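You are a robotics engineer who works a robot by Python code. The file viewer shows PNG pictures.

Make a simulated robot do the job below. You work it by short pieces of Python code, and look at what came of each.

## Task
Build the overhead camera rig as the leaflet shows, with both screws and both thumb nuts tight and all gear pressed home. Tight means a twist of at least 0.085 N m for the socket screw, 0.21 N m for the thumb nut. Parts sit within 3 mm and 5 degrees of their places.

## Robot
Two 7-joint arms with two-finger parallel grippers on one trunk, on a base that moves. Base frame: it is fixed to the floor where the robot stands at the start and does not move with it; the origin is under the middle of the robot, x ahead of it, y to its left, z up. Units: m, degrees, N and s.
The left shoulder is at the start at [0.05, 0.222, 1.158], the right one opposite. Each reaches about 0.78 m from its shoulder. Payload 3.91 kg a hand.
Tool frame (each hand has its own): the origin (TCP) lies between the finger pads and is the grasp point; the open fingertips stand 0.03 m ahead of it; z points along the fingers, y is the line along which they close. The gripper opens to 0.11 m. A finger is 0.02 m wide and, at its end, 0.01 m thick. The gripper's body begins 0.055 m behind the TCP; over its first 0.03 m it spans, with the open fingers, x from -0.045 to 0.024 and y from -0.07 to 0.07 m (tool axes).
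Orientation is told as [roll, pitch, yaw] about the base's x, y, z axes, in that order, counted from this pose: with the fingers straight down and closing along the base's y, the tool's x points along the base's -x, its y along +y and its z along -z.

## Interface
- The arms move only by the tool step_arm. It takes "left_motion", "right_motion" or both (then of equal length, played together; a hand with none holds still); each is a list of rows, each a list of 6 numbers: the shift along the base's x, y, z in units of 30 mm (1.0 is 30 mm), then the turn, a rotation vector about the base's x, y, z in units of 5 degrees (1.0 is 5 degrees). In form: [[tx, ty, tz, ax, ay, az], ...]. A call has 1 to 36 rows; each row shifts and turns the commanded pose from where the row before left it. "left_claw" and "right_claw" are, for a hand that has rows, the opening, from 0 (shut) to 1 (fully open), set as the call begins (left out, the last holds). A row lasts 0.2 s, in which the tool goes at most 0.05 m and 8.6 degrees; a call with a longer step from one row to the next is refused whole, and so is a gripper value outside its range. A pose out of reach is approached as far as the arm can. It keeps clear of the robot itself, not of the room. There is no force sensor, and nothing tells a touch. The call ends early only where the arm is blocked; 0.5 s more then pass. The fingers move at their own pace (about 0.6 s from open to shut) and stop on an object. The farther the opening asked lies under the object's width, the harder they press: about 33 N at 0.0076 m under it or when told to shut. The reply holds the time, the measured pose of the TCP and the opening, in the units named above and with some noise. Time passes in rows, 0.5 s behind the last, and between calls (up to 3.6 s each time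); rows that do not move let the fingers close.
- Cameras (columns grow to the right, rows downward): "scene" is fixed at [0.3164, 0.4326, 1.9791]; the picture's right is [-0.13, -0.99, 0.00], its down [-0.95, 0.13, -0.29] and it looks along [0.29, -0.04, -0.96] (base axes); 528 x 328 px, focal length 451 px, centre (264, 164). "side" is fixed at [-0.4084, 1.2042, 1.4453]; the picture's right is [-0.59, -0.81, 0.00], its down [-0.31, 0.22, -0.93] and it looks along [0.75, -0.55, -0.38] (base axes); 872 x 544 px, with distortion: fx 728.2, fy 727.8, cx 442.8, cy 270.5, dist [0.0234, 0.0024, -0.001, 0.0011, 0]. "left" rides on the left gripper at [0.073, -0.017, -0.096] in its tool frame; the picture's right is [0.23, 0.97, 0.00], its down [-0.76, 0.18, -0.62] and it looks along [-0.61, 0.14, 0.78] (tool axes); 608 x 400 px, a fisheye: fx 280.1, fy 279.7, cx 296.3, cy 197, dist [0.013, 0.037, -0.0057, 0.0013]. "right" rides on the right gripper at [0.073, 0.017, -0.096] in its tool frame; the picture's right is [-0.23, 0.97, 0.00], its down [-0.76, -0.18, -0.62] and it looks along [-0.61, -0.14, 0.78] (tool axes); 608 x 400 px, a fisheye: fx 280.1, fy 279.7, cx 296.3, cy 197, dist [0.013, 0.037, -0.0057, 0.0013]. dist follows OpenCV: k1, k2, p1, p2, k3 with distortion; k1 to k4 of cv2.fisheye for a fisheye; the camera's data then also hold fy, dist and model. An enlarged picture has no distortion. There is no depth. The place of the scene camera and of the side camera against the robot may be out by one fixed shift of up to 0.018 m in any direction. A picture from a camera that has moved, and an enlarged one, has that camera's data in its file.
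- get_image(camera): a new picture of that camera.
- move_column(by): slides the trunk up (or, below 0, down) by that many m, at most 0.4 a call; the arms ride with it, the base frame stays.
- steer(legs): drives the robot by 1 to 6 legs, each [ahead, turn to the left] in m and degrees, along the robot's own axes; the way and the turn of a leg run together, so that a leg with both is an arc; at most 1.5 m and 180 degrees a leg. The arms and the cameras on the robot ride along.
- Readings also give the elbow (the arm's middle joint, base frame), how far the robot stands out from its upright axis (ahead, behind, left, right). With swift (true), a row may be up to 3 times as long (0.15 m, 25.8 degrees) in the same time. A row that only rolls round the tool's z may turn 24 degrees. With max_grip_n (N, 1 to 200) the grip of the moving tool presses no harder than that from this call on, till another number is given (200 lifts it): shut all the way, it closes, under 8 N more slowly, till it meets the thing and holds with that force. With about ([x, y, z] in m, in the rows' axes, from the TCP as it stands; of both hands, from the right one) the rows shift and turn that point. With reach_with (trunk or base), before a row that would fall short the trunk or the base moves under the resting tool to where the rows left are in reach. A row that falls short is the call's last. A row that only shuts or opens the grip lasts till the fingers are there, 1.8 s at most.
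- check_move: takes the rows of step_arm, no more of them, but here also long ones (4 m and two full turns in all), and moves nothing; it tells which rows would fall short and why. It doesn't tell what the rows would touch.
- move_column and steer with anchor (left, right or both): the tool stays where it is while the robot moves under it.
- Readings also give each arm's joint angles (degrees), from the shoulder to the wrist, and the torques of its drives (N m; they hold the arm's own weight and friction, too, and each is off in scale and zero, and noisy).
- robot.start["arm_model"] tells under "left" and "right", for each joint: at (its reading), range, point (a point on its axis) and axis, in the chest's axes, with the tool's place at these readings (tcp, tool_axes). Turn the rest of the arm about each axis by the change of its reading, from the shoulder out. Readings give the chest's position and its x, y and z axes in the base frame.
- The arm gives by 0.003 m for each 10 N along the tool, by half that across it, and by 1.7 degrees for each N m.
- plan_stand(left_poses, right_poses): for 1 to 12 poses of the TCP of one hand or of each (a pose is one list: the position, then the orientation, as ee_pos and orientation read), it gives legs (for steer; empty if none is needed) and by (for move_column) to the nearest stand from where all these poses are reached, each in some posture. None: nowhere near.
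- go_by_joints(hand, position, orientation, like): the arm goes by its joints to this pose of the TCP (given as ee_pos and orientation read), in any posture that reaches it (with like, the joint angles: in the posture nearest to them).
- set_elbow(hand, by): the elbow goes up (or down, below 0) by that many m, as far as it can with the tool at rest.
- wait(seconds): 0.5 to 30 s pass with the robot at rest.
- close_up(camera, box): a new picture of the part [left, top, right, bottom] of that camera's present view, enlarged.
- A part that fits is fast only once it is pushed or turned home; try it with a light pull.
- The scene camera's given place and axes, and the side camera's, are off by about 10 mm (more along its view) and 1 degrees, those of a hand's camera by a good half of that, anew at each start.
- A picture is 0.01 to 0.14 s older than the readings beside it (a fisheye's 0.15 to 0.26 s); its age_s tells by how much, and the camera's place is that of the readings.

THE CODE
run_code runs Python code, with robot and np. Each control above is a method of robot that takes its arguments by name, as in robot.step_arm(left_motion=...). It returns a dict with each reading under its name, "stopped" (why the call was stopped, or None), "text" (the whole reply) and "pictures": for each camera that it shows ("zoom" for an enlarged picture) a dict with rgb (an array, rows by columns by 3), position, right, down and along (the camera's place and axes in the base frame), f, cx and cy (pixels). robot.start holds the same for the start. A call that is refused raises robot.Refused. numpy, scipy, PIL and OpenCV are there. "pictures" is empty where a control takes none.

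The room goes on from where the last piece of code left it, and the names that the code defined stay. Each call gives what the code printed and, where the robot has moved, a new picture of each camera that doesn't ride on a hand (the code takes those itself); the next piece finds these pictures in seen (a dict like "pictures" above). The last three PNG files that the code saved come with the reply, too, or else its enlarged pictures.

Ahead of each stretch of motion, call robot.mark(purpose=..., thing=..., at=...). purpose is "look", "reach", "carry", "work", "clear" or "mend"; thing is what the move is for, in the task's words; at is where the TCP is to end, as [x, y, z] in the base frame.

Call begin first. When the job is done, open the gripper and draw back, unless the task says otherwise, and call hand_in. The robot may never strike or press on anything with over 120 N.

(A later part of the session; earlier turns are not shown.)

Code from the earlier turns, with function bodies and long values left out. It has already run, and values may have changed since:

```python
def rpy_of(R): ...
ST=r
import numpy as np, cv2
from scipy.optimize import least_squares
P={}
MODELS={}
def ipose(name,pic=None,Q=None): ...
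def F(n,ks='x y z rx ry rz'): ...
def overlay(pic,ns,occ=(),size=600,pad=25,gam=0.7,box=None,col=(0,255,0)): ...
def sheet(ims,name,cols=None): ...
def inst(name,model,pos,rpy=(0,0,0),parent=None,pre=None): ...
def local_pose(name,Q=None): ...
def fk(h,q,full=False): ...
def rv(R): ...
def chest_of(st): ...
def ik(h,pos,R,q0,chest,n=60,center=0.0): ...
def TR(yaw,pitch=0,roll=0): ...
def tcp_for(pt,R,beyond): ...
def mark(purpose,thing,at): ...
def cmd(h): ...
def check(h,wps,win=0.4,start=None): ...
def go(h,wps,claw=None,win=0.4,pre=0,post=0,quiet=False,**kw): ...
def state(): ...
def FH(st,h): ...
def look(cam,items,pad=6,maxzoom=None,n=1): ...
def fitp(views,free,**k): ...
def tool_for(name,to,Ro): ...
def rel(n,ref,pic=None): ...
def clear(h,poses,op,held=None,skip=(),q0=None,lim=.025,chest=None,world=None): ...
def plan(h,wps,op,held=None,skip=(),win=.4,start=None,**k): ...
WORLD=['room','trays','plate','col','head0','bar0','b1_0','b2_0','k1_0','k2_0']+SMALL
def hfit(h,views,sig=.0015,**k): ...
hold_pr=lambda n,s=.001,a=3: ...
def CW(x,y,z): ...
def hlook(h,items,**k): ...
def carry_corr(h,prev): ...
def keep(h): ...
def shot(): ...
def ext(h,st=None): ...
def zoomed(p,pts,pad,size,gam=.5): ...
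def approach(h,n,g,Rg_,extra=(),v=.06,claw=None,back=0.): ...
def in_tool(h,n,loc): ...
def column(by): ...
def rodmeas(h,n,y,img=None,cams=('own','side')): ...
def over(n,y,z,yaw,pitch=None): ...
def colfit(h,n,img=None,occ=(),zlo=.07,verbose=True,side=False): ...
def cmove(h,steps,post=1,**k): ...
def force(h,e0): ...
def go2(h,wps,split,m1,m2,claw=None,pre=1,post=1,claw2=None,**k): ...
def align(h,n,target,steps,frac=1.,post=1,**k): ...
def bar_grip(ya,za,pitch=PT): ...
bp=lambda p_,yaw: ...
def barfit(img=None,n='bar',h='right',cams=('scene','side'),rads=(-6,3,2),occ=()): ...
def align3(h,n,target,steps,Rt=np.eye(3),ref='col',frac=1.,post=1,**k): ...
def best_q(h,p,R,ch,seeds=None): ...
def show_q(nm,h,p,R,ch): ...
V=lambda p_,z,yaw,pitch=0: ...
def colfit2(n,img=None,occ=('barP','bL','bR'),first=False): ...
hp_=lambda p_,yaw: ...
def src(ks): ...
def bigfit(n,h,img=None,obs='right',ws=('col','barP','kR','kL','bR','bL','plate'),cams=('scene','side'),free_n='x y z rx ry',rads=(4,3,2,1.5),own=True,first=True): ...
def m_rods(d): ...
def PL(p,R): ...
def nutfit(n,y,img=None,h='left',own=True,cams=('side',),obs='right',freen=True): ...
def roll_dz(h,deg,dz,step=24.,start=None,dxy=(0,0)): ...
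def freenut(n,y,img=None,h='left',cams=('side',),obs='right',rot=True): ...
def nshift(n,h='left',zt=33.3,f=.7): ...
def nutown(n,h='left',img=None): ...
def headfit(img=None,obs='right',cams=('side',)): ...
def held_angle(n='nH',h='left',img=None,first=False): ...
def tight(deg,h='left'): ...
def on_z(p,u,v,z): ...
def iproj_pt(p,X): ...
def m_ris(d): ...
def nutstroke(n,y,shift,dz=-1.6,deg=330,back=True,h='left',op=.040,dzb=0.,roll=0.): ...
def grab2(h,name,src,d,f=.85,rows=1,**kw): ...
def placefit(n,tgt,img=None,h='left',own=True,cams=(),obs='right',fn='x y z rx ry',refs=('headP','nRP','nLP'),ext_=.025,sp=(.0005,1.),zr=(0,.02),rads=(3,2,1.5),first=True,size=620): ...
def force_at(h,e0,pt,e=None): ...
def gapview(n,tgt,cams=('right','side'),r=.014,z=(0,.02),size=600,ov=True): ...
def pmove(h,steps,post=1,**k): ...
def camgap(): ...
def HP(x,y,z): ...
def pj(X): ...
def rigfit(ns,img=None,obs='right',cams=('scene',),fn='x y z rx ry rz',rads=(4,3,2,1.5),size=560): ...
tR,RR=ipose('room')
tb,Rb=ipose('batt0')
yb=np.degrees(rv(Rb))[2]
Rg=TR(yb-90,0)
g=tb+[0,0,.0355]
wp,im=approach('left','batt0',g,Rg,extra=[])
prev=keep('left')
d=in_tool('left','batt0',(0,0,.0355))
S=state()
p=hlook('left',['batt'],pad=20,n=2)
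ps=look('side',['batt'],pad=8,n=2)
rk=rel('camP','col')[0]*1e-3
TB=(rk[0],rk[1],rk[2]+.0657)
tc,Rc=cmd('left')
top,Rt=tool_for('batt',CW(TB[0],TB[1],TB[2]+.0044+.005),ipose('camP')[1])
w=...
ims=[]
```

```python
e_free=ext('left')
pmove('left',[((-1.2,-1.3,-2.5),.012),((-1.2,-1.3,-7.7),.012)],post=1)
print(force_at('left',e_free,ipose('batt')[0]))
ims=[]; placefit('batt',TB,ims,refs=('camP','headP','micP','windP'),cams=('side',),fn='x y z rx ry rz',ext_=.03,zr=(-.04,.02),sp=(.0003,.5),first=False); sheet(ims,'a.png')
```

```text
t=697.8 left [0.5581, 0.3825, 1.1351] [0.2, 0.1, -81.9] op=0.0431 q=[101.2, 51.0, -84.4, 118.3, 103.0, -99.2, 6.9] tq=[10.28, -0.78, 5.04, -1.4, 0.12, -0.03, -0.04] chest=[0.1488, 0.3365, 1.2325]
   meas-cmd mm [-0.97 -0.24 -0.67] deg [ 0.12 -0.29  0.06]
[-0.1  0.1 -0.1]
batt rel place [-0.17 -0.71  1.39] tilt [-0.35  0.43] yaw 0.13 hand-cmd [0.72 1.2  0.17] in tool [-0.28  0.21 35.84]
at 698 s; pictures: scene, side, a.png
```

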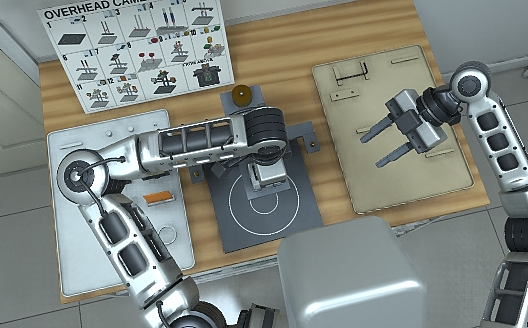

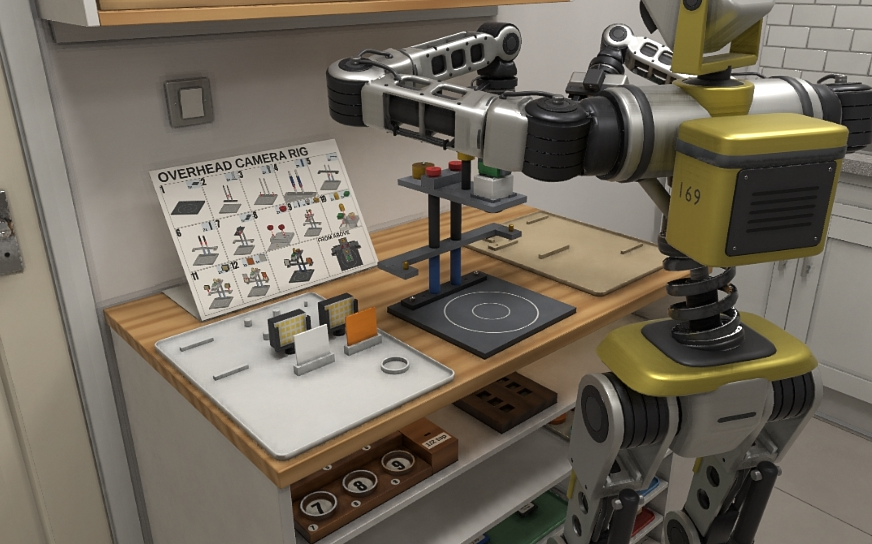

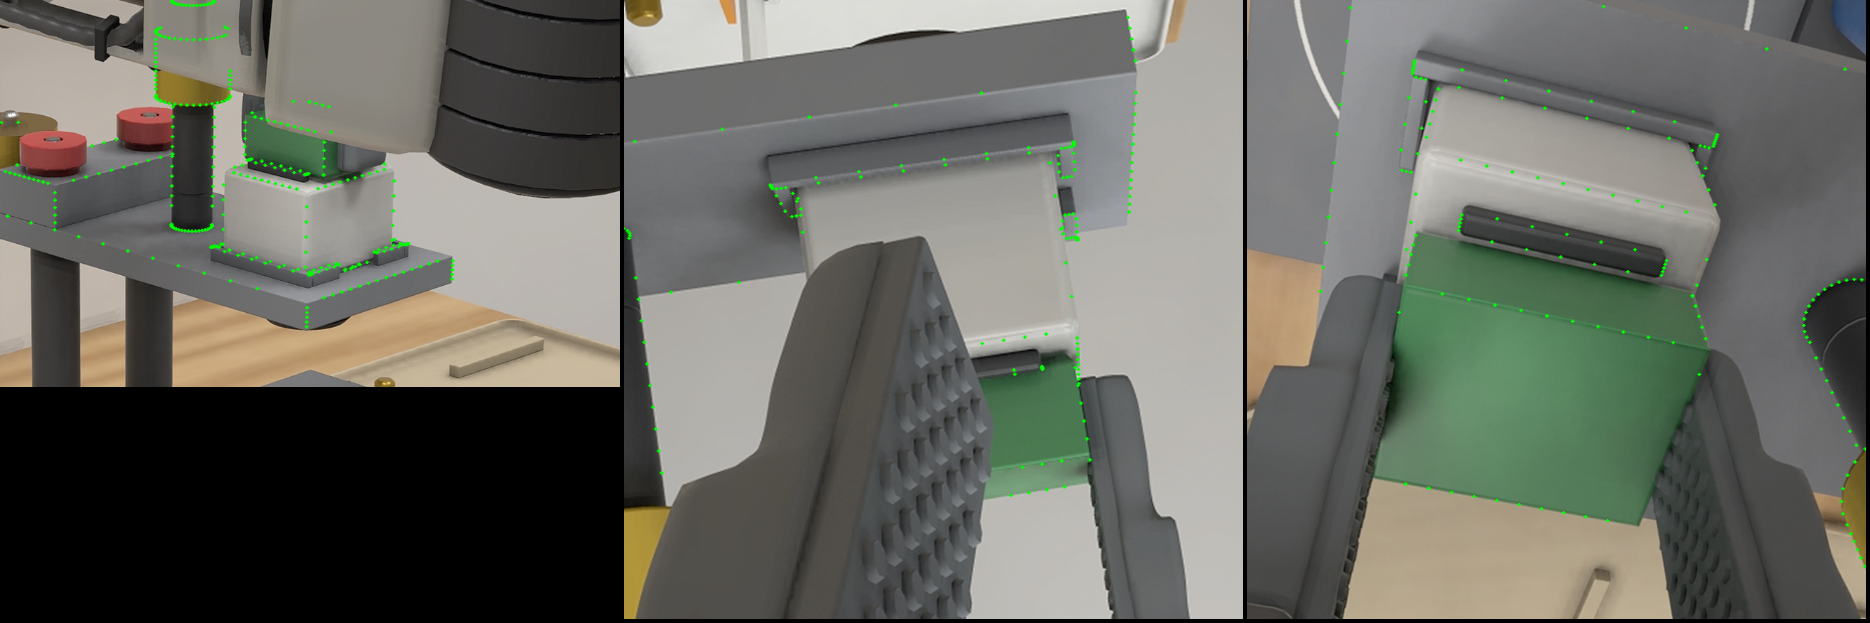

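```python
def battgap():
    pts=[CW(x,.022,z) for x in(-.15,-.10) for z in(.262,.278)]
    p=look('side',pts,pad=4,n=3); a=zoomed(p,pts,12,600,gam=.8)
    pts=[CW(x,-.02,z) for x in(-.155,-.13) for z in(.262,.278)]
    p=look('right',pts,pad=4,n=3); return [a,zoomed(p,pts,12,500,gam=.8)]
g0=battgap()
mark('work','battery',cmd('left')[0]-[0,0,.002])
pmove('left',[((0,.2,-10.5),.015)],post=1)
print(force_at('left',e_free,ipose('batt')[0]))
ims=[]; placefit('batt',TB,ims,refs=('camP','headP','micP','windP'),cams=('side',),fn='x y z rx ry rz',ext_=.03,zr=(-.04,.02),sp=(.0003,.5),first=False); g1=battgap(); sheet(g0+[camgap()]+g1+ims[2:],'a.png',cols=3)
```

```text
t=699.3 left [0.558, 0.383, 1.1332] [0.4, -0.1, -81.7] op=0.0431 q=[100.7, 51.2, -84.4, 118.5, 102.3, -98.9, 6.9] tq=[3.42, -2.2, -0.4, 0.26, 0.07, 0.48, 0.01] chest=[0.1468, 0.3372, 1.2327]
   meas-cmd mm [-1.04  0.06  7.93] deg [-0.05 -0.52  0.26]
[ -0.2  -2.2 -21.7]
batt rel place [-0.04 -0.59 -0.9 ] tilt [-0.57  0.71] yaw -0.03 hand-cmd [0.73 1.15 8.18] in tool [-0.18  0.11 35.64]
at 699 s; pictures: scene, side, a.png
```

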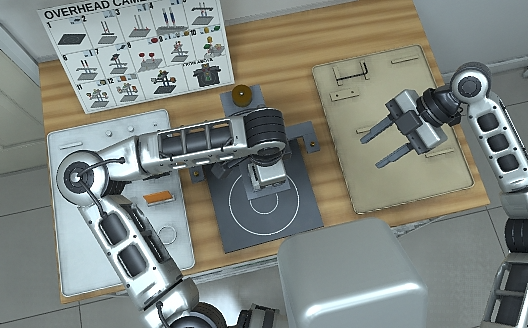

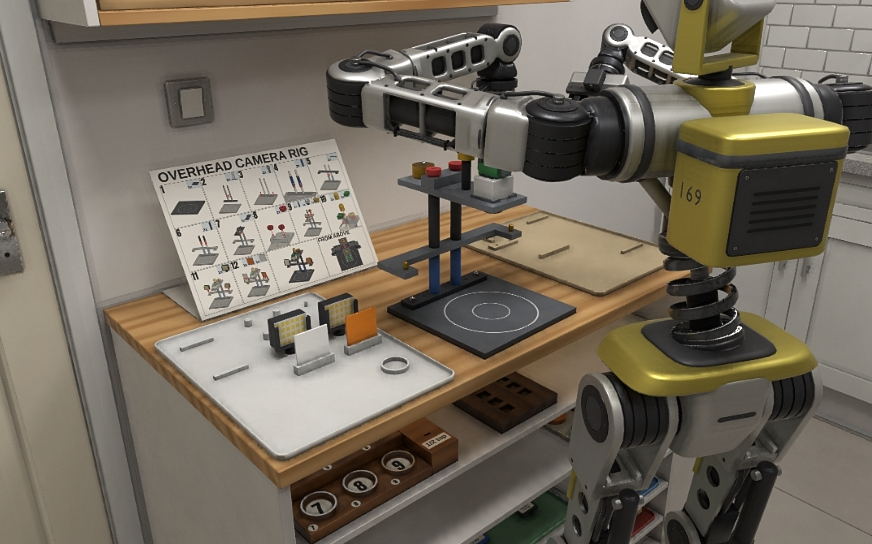

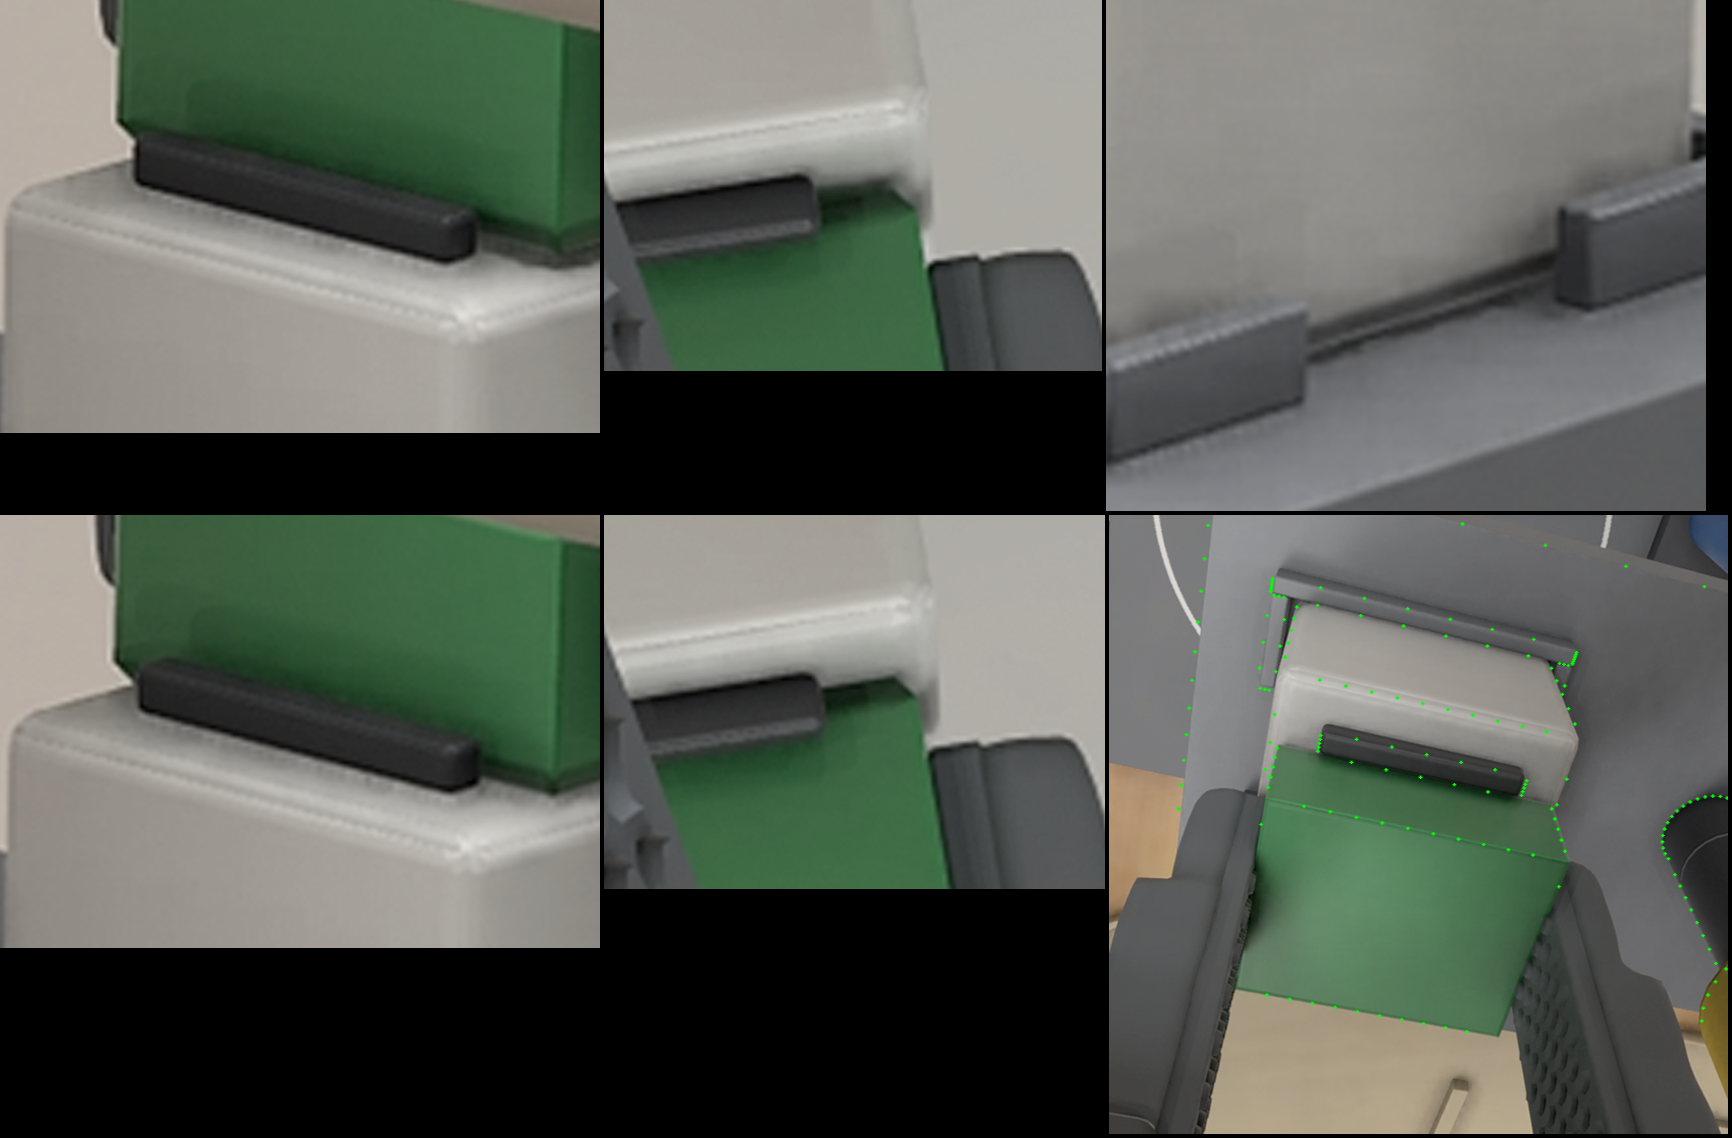

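```python
pmove('left',[((0,0,9),.02),((0,0,11.8),.008)],post=1)
print(force_at('left',e_free,ipose('batt')[0]))
ims=[]; placefit('batt',TB,ims,refs=('camP','headP','micP','windP'),cams=('side',),fn='x y z rx ry rz',ext_=.03,zr=(-.04,.02),sp=(.0003,.5),first=False); g2=battgap(); sheet(g2+[camgap()],'a.png',cols=3)
```

```text
t=700.8 left [0.5588, 0.3813, 1.1353] [-0.1, -0.1, -81.8] op=0.0431 q=[100.8, 51.1, -84.1, 118.2, 103.0, -99.3, 6.7] tq=[11.78, -0.87, 5.7, -1.29, -0.18, -0.03, -0.02] chest=[0.1482, 0.336, 1.2345]
   meas-cmd mm [-0.24 -1.64 -1.77] deg [-0.12 -0.02  0.16]
[ 0.9 -0.1  2.3]
batt rel place [ 0.14 -0.31  0.7 ] tilt [-0.02  0.43] yaw 0.22 hand-cmd [ 1.13  1.37 -2.05] in tool [-0.18  0.2  35.61]
at 701 s; pictures: scene, side, a.png
```

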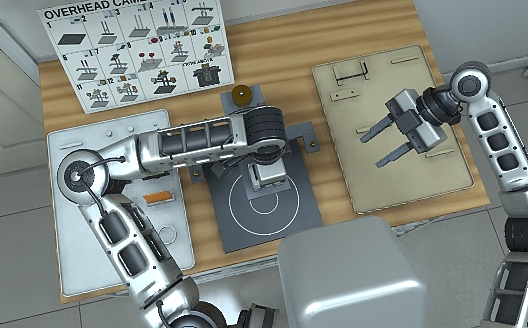

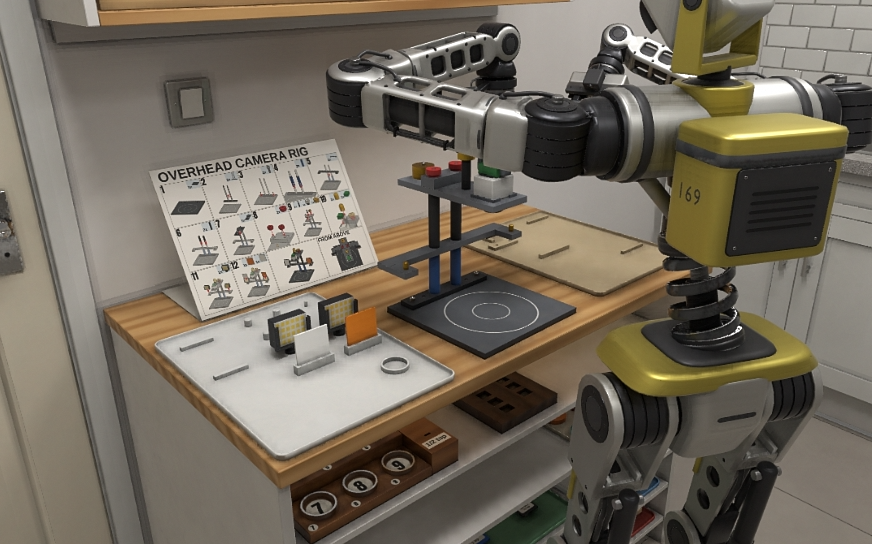

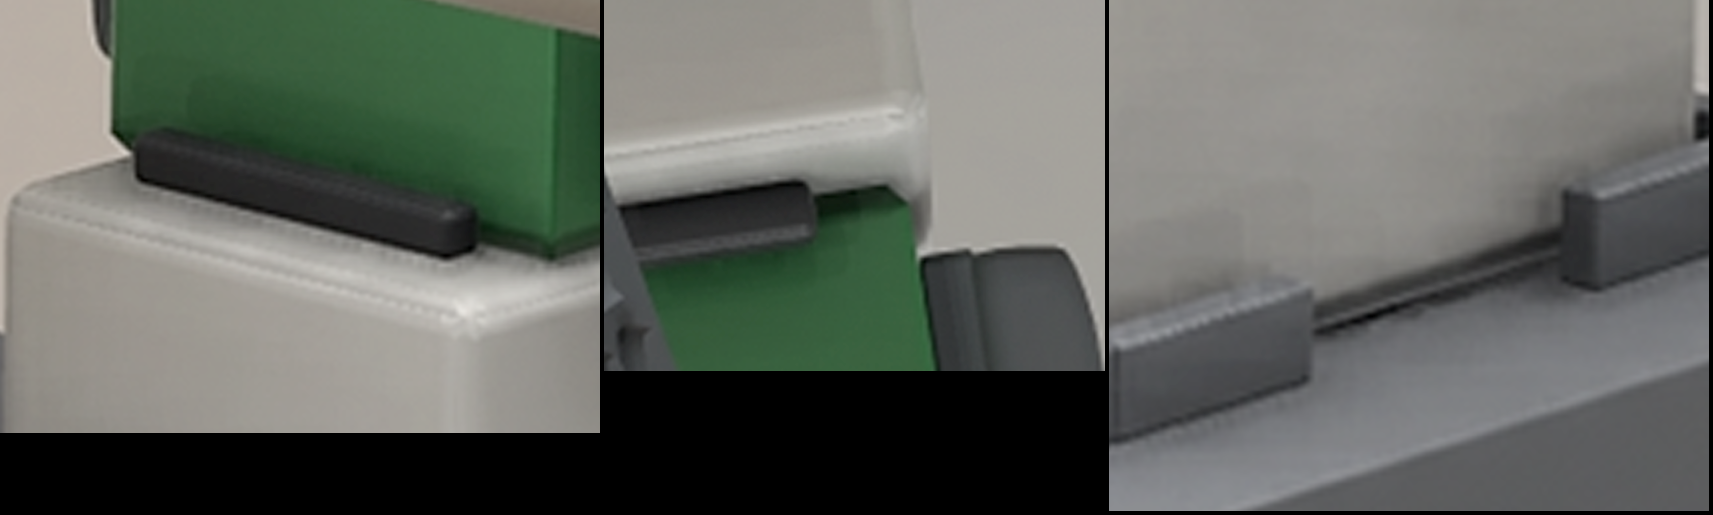

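```python
pmove('left',[((0,0,1.5),.008)],post=1)
print(force_at('left',e_free,ipose('batt')[0]))
ims=[]; placefit('batt',TB,ims,refs=('camP','headP','micP','windP'),cams=('side',),fn='x y z rx ry rz',ext_=.03,zr=(-.04,.02),sp=(.0003,.5),first=False); g2=battgap(); sheet(g2+[camgap()],'a.png',cols=3)
```

```text
t=701.7 left [0.5603, 0.3825, 1.137] [0.0, -0.1, -81.8] op=0.0431 q=[101.0, 51.0, -83.9, 118.1, 103.2, -99.5, 6.7] tq=[11.53, -1.68, 5.65, -1.56, 0.03, -0.06, -0.07] chest=[0.1481, 0.336, 1.2346]
   meas-cmd mm [ 1.26 -0.44 -1.57] deg [-0.1  -0.12  0.16]
[0.2 0.1 2.4]
batt rel place [ 0.07 -0.21  2.35] tilt [-0.13  0.48] yaw 0.14 hand-cmd [ 1.    1.52 -1.86] in tool [-0.18  0.18 35.64]
at 702 s; pictures: scene, side, a.png
```

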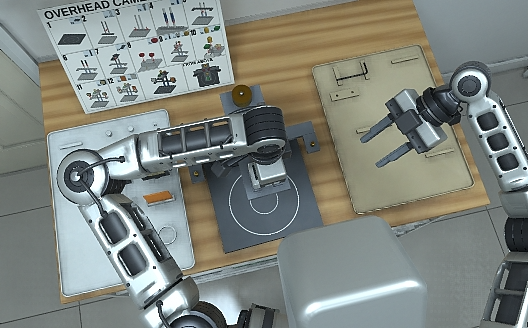

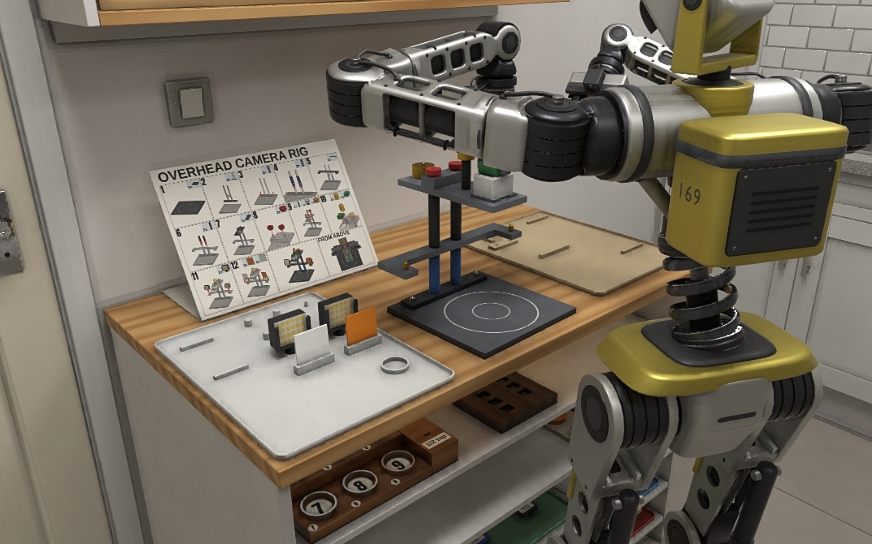

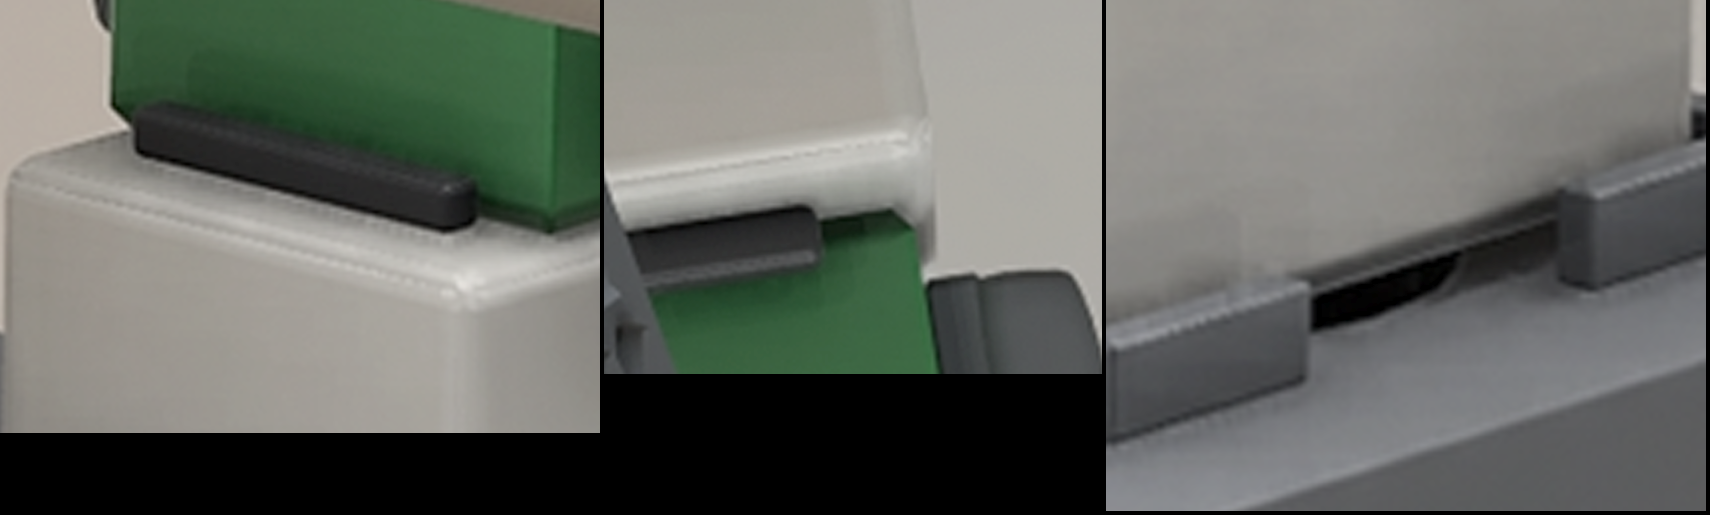

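```python
pmove('left',[((-.3,-.3,-12),.02)],post=0,quiet=True)
print(force_at('left',e_free,ipose('batt')[0]))
pmove('left',[((0,0,7.5),.02)],post=1)
print(force_at('left',e_free,ipose('batt')[0]))
ims=[]; r=placefit('batt',TB,ims,refs=('camP','headP','micP','windP'),cams=('side',),fn='x y z rx ry rz',ext_=.03,zr=(-.04,.02),sp=(.0003,.5),first=False); g2=battgap()
inst('battP','batt',np.array(TB)+r*1e-3,parent='col'); WORLD.append('battP')
ims=g2+[camgap()]
for n in('lL0','lR0'):
    for c in('side','scene'):
        p=look(c,[n],pad=8,n=2); ims.append(overlay(p,[n],size=560,occ=[x for x in WORLD if x not in('room','trays')]))
sheet(ims[:3],'a.png'); sheet(ims[3:],'b.png',cols=4)
```

```text
[  0.6  -2.7 -20.1]
t=703.9 left [0.5587, 0.382, 1.1349] [0.0, 0.0, -81.8] op=0.0431 q=[101.7, 51.2, -85.4, 118.3, 103.0, -98.4, 6.7] tq=[9.08, -1.49, 4.64, -1.07, -0.06, 0.1, -0.04] chest=[0.1468, 0.3349, 1.2355]
   meas-cmd mm [-0.09 -0.6   0.83] deg [-0.   -0.11  0.16]
[ 0.4 -0.6 -2.8]
batt rel place [ 0.   -0.59  0.24] tilt [-0.31  0.46] yaw -0.01 hand-cmd [1.22 1.46 0.62] in tool [-0.26  0.17 35.74]
at 704 s; pictures: scene, side, a.png
```

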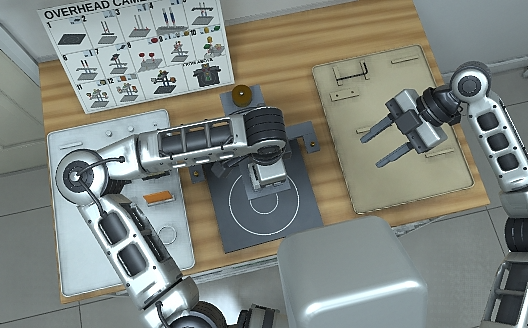

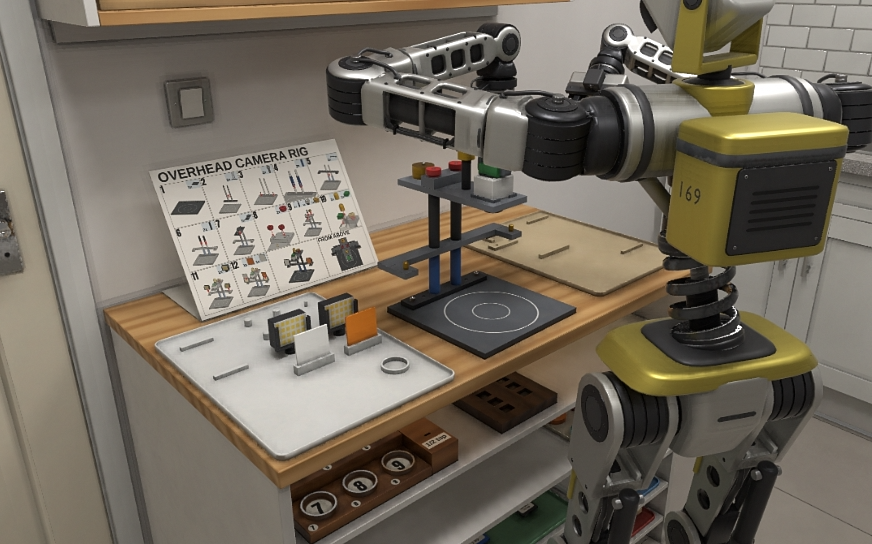

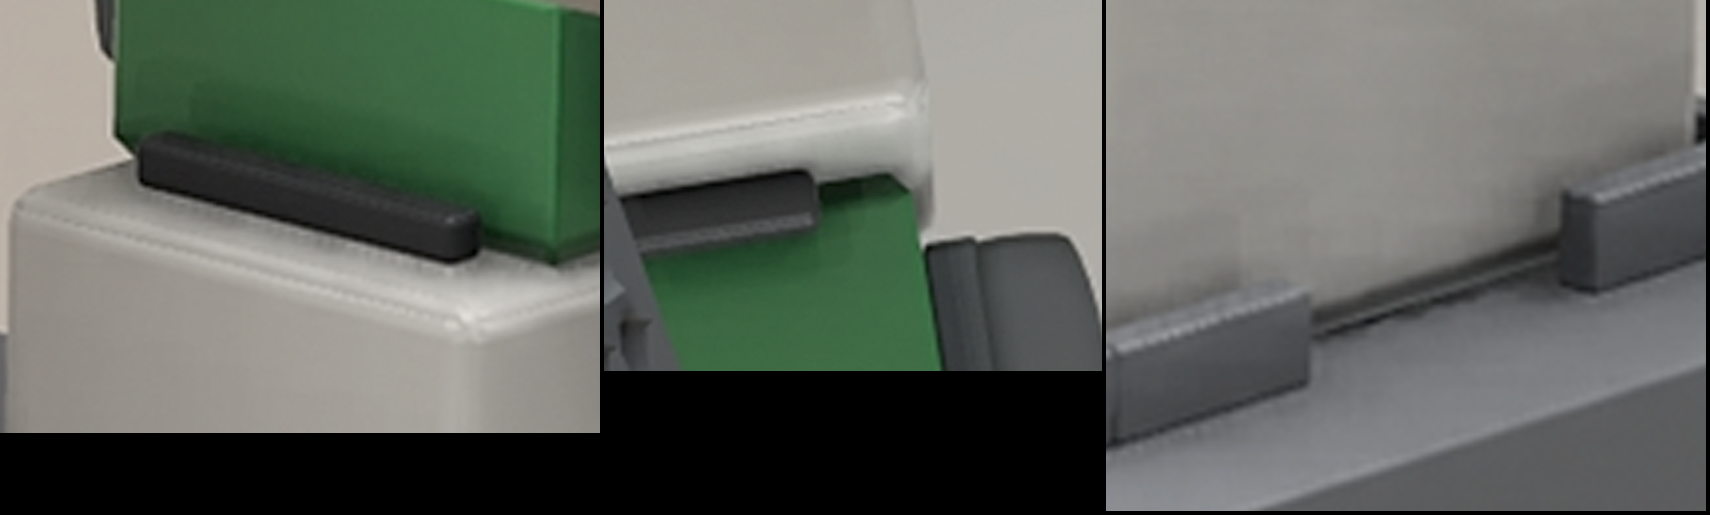

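```python
sheet([cv2.resize(i,None,fx=.8,fy=.8) for i in ims[3:]],'a.png',cols=4)
print(rel('barP','col'), {k.split(':')[1]:round(float(v)*1000,1) for k,v in P.items() if k.startswith('bar:')})
ch=chest_of(ST); FINW=['room','col','barP','headP','nRP','nLP','micP','cwP','camP','battP','windP']
def swivel(h,p_,R_,q0,dz,ch):
    """the same tool pose with the elbow dz higher"""
    q,e,er,pts=ik(h,p_,R_,q0,ch,n=100); c,C=ch; z0=pts[3][2]
    def f(x):
        T_,Rt_,pp,_=fk(h,x,True); return np.r_[(C@T_+c-p_)*100,rv((C@Rt_)@R_.T)*10,((C@pp[3]+c)[2]-z0-dz)*30]
    return least_squares(f,q).x
for pitch in(0,12,20,28):
    R_=TR(8.3,pitch); p_=tcp_for(CW(-.046+.007,-.144,.107+.055),R_,.018)
    for dz in(0,.05):
        q=swivel('left',p_,R_,[85,30,-80,85,85,-92,85],dz,ch); print('pitch',pitch,'dz',dz,end=' ')
        clear('left',[(p_,R_)],.07,q0=q,chest=ch,world=FINW,lim=.045)
```

```text
(array([-0.5989,  0.6537, 94.9187]), array([-0.0417, -0.2472, -0.1228])) {'w': 16.0, 'l': 160.0, 'T': 12.0, 's': 30.0, 'hr': 8.1, 'ti': 128.5, 'tx': -61.9, 'px': -46.0, 'py': 144.0, 'pr': 4.8, 'ph': 12.0}
pitch 0 dz 0 1 rows; ik err 0.0000; q min [ 82.  23. -84.  78.  82. -91.  82.] max [ 82.  23. -84.  78.  82. -91.  82.] end [ 82.  23. -84.  78.  82. -91.  82.] elbow [0.566 0.524 1.198]
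   near: fore-windP 0.2@0, fore-micP 12.6@0, fore-battP 38.8@0, body-headP 40.2@0, finger-barP 42.9@0, body-nRP 43.5@0
pitch 0 dz 0.05 1 rows; ik err 0.0000; q min [  93.   23. -102.   78.   96.  -80.   82.] max [  93.   23. -102.   78.   96.  -80.   82.] end [  93.   23. -102.   78.   96.  -80.   82.] elbow [0.568 0.521 1.248]
   near: fore-windP 25.2@0, fore-micP 37.7@0, body-headP 40.2@0, finger-barP 42.9@0, body-nRP 43.5@0
pitch 12 dz 0 1 rows; ik err 0.0000; q min [ 83.  25. -88.  87.  72. -89.  91.] max [ 83.  25. -88.  87.  72. -89.  91.] end [ 83.  25. -88.  87.  72. -89.  91.] elbow [0.567 0.53  1.203]
   near: fore-windP 6.2@0, fore-micP 18.7@0, fore-battP 37.4@0, body-headP 40.1@0, finger-barP 41.6@0
pitch 12 dz 0.05 1 rows; ik err 0.0000; q min [  95.   23. -104.   87.   83.  -79.   94.] max [  95.   23. -104.   87.   83.  -79.   94.] end [  95.   23. -104.   87.   83.  -79.   94.] elbow [0.568 0.525 1.253]
   near: fore-windP 28.9@0, body-headP 40.1@0, fore-micP 41.4@0, finger-barP 41.6@0
pitch 20 dz 0 1 rows; ik err 0.0000; q min [ 84.  24. -91.  93.  65. -89.  97.] max [ 84.  24. -91.  93.  65. -89.  97.] end [ 84.  24. -91.  93.  65. -89.  97.] elbow [0.567 0.53  1.206]
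   near: fore-windP 11.3@0, fore-micP 23.0@0, fore-battP 34.1@0, body-headP 40.1@0, finger-barP 41.0@0
pitch 20 dz 0.05 1 rows; ik err 0.0000; q min [  95.   23. -106.   93.   74.  -79.  101.] max [  95.   23. -106.   93.   74.  -79.  101.] end [  95.   23. -106.   93.   74.  -79.  101.] elbow [0.568 0.522 1.256]
   near: fore-windP 32.8@0, body-headP 40.1@0, finger-barP 41.0@0, fore-micP 44.7@0
pitch 28 dz 0 1 rows; ik err 0.0000; q min [ 85.  24. -94.  97.  57. -90. 103.] max [ 85.  24. -94.  97.  57. -90. 103.] end [ 85.  24. -94.  97.  57. -90. 103.] elbow [0.567 0.526 1.207]
   near: fore-windP 16.8@0, fore-micP 27.3@0, fore-battP 28.4@0, body-headP 40.1@0, finger-barP 40.8@0, fore-camP 44.6@0
pitch 28 dz 0.05 1 rows; ik err 0.0000; q min [  96.   22. -108.   97.   66.  -81.  108.] max [  96.   22. -108.   97.   66.  -81.  108.] end [  96.   22. -108.   97.   66.  -81.  108.] elbow [0.567 0.516 1.257]
   near: fore-windP 36.0@0, body-headP 40.1@0, finger-barP 40.8@0
at 704 s; pictures: a.png
```

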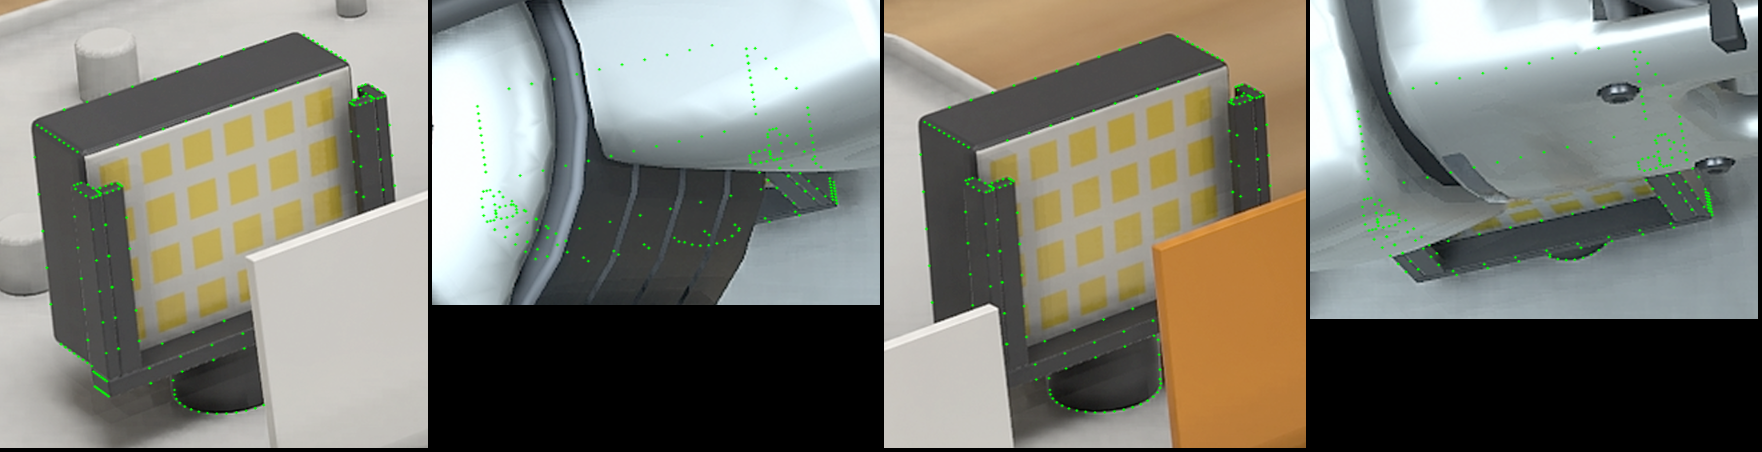

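```python
tl,Rl=ipose('lL0'); yl=np.degrees(rv(Rl))[2]
tc,Rc=cmd('left'); Rg=TR(yl,15); g=tcp_for(tl+Rl@np.array([.009,0,.055]),Rg,.018)
w=[(tc+[0,0,.028],Rc,.1,41),(np.array([.585,.53,1.15]),TR(-55,4),.22,41),(np.array([.625,.72,1.02]),TR(-10,13),.22,41),(g-Rg[:,2]*.075,Rg,.2,41),(g-Rg[:,2]*.045,Rg,.1,41)]
plan('left',w[:2],.054); plan('left',w[2:]+[(g,Rg,.06)],.076,start=w[1][:2]); check('left',w+[(g,Rg,.06)])
R_=TR(8.3,15); p_=tcp_for(CW(-.046+.009,.1446,.107+.055),R_,.018); q=swivel('left',p_,R_,[75,80,-80,115,85,-87,65],0,ch); clear('left',[(p_,R_)],.076,q0=q,world=FINW,lim=.045)
```

```text
7 rows; ik err 0.0000; q min [ 102.   51.  -85.  117.  102. -102.    6.] max [105.  80. -84. 121. 106. -99.   8.] end [ 104.   80.  -84.  121.  102. -102.    7.] elbow [0.433 0.776 1.255]
   near: finger-battP 3.4@0, finger-camP 10.7@0, finger-windP 11.4@0, finger-micP 18.0@0
15 rows; ik err 0.0000; q min [  85.   82. -116.   92.   79. -101.    7.] max [104. 106. -84. 121. 101. -46.  29.] end [  85.   94. -116.   92.   81.  -46.   29.] elbow [0.37  0.807 1.227]
   near: finger-lL0 4.7@14, finger-lR0 13.7@14
20 rows; every row is in reach
    0 [102.  51. -85. 118. 104. -99.   6.] err 0.0000 elbow [0.53  0.665 1.28 ]
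    4 [ 104.   72.  -84.  121.  104. -102.    8.] err 0.0000 elbow [0.464 0.751 1.265]
    8 [ 98.  98. -90. 119.  90. -89.   9.] err 0.0000 elbow [0.35  0.814 1.232]
    12 [  91.  105. -104.  105.   81.  -65.   22.] err 0.0000 elbow [0.317 0.821 1.23 ]
    16 [  87.   97. -113.   95.   80.  -50.   28.] err 0.0000 elbow [0.353 0.813 1.228]
    19 [  86.   94. -117.   92.   81.  -46.   29.] err 0.0000 elbow [0.37  0.807 1.227]
1 rows; ik err 0.0000; q min [ 74.  82. -81. 125.  69. -81.  74.] max [ 74.  82. -81. 125.  69. -81.  74.] end [ 74.  82. -81. 125.  69. -81.  74.] elbow [0.427 0.779 1.221]
   near: body-headP 40.7@0, finger-barP 44.1@0, finger-headP 44.6@0
at 704 s; pictures: scene, side
```

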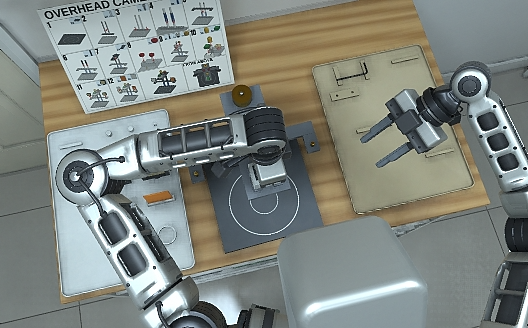

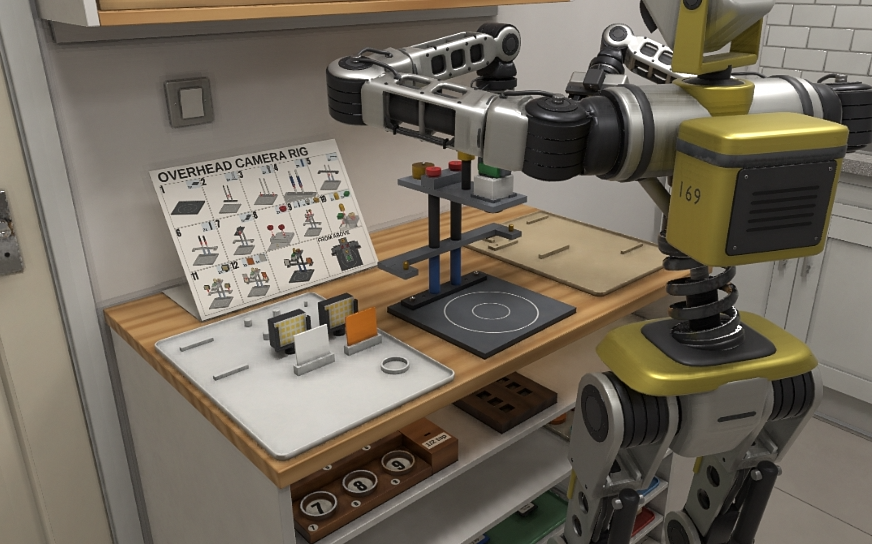

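```python
go2('left',w,7,('clear','battery',w[1][0]),('reach','light',g),claw=.054,claw2=.077,pre=1,post=2)
wp,im=approach('left','lL0',g,Rg,extra=['white0'])
print(np.round(wp[0]-cmd('left')[0],4)); ims=[im]
rigfit(['camP','battP'],ims,fn='x y z rz'); rigfit(['barP'],ims,cams=('scene','side'),size=800); sheet(ims[:3],'a.png',cols=3); sheet(ims[3:5],'b.png')
```

```text
t=708.8 left [0.6486, 0.7541, 0.9371] [0.2, -15.0, 5.5] op=0.0771 q=[80.3, 100.2, -102.1, 99.3, 80.3, -55.1, 28.6] tq=[3.69, 1.74, 5.08, -0.35, -0.03, 0.29, -0.05] chest=[0.1482, 0.3362, 1.225]
   meas-cmd mm [ 0.57 -0.2  -1.11] deg [ 0.19  0.02 -0.13]
hand-cmd [ 0.87 -0.36 -1.85]
[ 0.0107  0.0015 -0.0416]
camP [-124.43    0.4   202.1 ] [ 0.   -0.    0.44]
battP [-124.12    0.03  268.45] [-0.    0.   -0.35]
barP [-0.58  0.65 94.7 ] [-0.05 -0.26 -0.16]
at 709 s; pictures: scene, side, a.png, b.png
```

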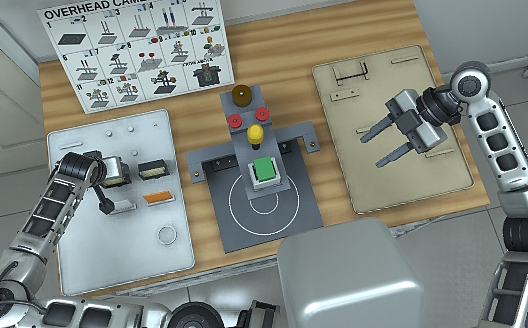

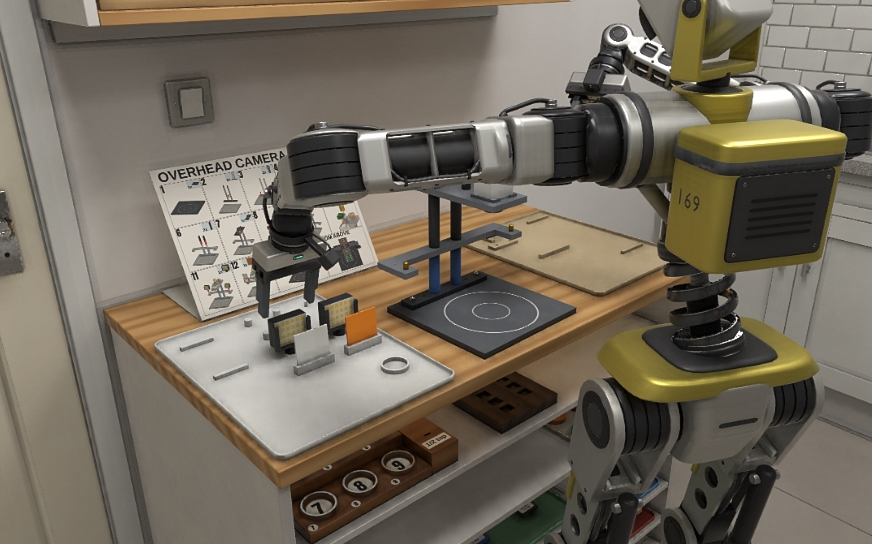

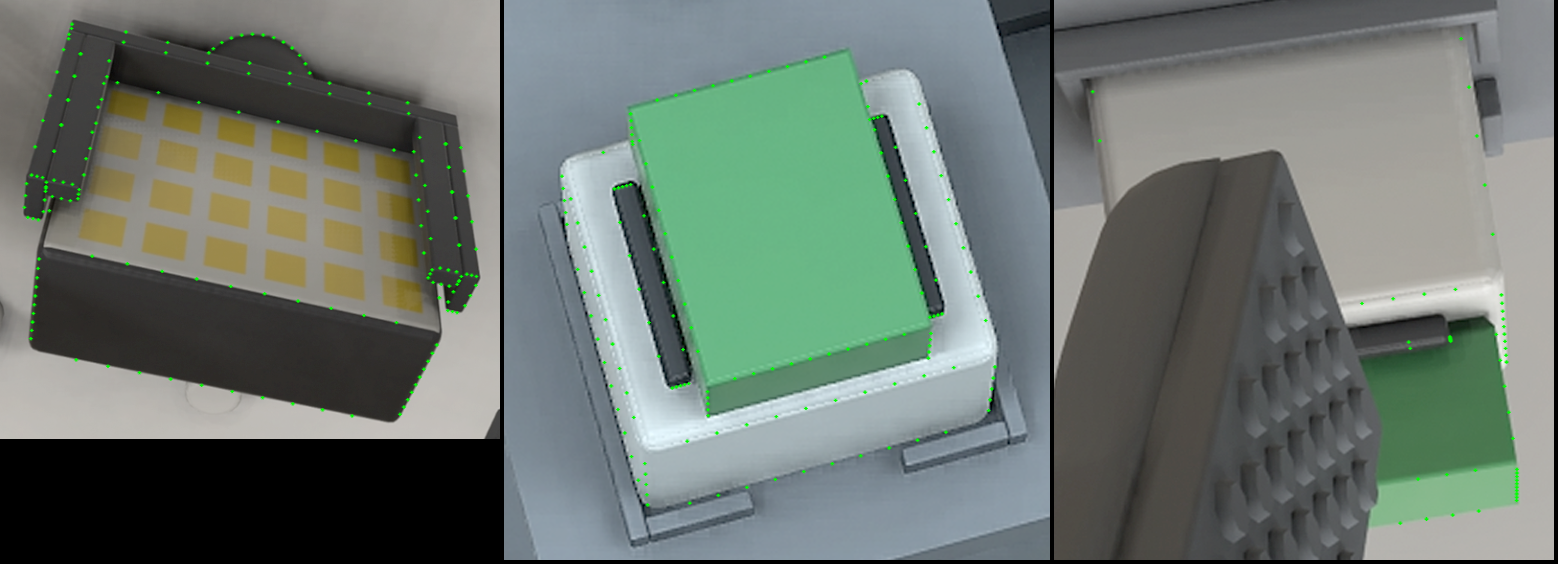

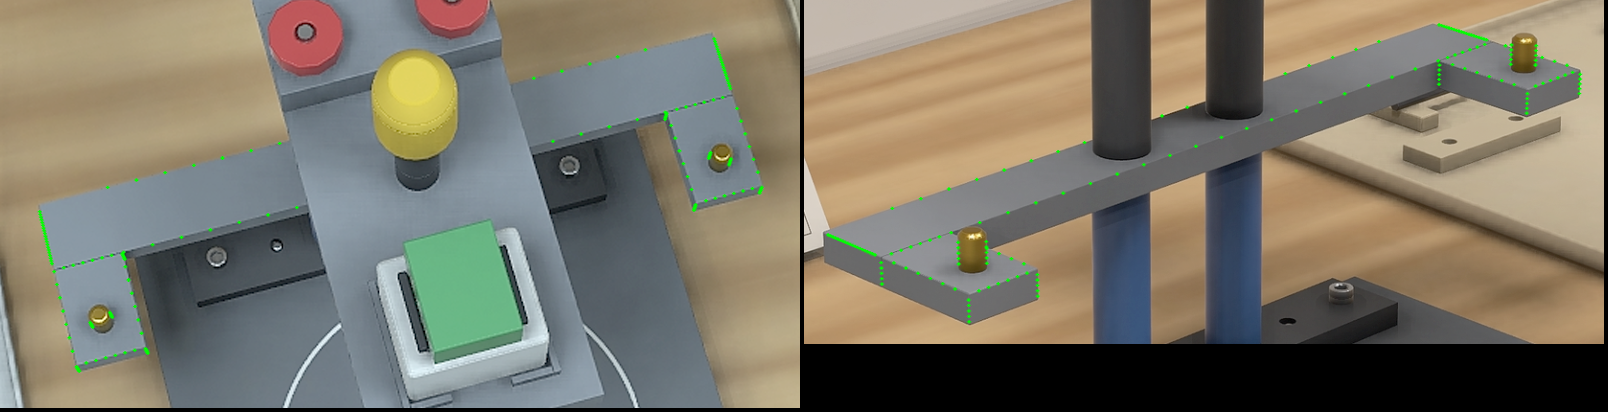

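```python
prev=keep('left'); go('left',[(wp[0],wp[1],.06)],post=2); carry_corr('left',prev)
S=state(); p=hlook('left',['lL0'],pad=20,n=2); hfit('left',[(p,['lL0'])],rads=(-6,3,2),verbose=False)
d=in_tool('left','lL0',(.009,0,.055)); print(d, force('left',np.zeros(7)))
assert abs(d[1])<3.5 and abs(d[2]-18)<3 and abs(d[0])<2.5
grab2('left','lL','lL0',(d[0],d[1]))
S=state(); p=hlook('left',['lL'],pad=20,n=2); ps=look('side',['lL'],pad=8,n=2)
fitp([(p,['lL']),(ps,['lL'])],F('lL')+FH(S,'left')[:3],rads=(-6,3,2),prior={**hold_pr('lL',.001,1),**{k:(P[k],.001) for k in FH(S,'left')[:3]}}); print(local_pose('lL')[0]*1000, np.round(ipose('lL')[1][:,2],4))
sheet([overlay(p,['lL'],size=600,pad=60),overlay(ps,['lL'],size=600,pad=60)],'a.png')
tB,RB=ipose('barP'); tC,RC=ipose('col')
TLL=tuple((tB+RB@np.array([-.046,.144,.012])-tC)@RC); TLR=tuple((tB+RB@np.array([-.046,-.144,.012])-tC)@RC); print(TLL,TLR)
tc,Rc=cmd('left'); top,Rt=tool_for('lL',CW(TLL[0],TLL[1],TLL[2]+.012+.005),RC); print(rpy_of(Rt))
w=[(tc+[0,0,.03],Rc,.08,41),(tc+[0,-.005,.11],Rc,.2,41),(top+[0,0.06,.035],Rt,.2,41),(top+[0,0.003,.016],Rt,.12,41),(top,Rt,.05,41)]
plan('left',w,.063,held='lL'); check('left',w)
```

```text
t=710.5 left [0.6583, 0.7559, 0.8949] [-0.3, -14.8, 6.1] op=0.0771 q=[76.5, 95.0, -106.3, 93.2, 81.6, -46.9, 29.1] tq=[4.53, 2.89, 5.03, -0.18, -0.01, 0.17, -0.06] chest=[0.1482, 0.3362, 1.225]
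   meas-cmd mm [-0.45  0.08 -1.7 ] deg [-0.09  0.17  0.19]
hand-cmd [-0.57  0.44 -2.3 ]
[-1.4679 -0.9    17.9193] [ 0.2  0.1 -0.4]
opening 0.0634
lL.x=22.25(0.08) lL.y=0.07(0.07) lL.z=68.79(0.11) lL.rx=0.38(0.09) lL.ry=0.04(0.09) lL.rz=-0.36(0.09) h383left.x=0.32(0.65) h383left.y=0.57(0.27) h383left.z=0.18(0.37)
   left/lL n=139/160 mad=0.29 side/lL n=153/188 mad=0.40
[22.2524  0.0701 68.7901] [-0.0002  0.008   1.    ]
(np.float64(-0.04622183871163114), np.float64(0.14478821438376568), np.float64(0.10636686883059635)) (np.float64(-0.047035052251885714), np.float64(-0.14321052248714367), np.float64(0.10662424889698241))
[  0.1305 -15.0879   8.4171]
15 rows; ik err 0.0000; q min [  77.   82. -105.   94.   73.  -86.   27.] max [ 88. 102. -85. 126.  82. -48.  74.] end [ 85.  82. -88. 126.  73. -84.  74.] elbow [0.428 0.781 1.22 ]
   near: held-trays 6.3@0, held-barP 8.4@14, held-room 12.1@0, finger-lR0 22.5@0
15 rows; every row is in reach
    0 [  77.   95. -105.   94.   82.  -48.   29.] err 0.0000 elbow [0.364 0.811 1.222]
    3 [ 82. 100. -98.  99.  82. -61.  27.] err 0.0000 elbow [0.342 0.818 1.227]
    6 [ 86. 100. -89. 113.  80. -76.  41.] err 0.0000 elbow [0.341 0.818 1.228]
    9 [ 88.  91. -85. 125.  78. -86.  63.] err 0.0000 elbow [0.387 0.803 1.226]
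    12 [ 86.  83. -87. 126.  75. -85.  73.] err 0.0000 elbow [0.427 0.783 1.222]
    14 [ 85.  82. -88. 126.  73. -84.  74.] err 0.0000 elbow [0.428 0.781 1.22 ]
at 712 s; pictures: scene, side, a.png
```

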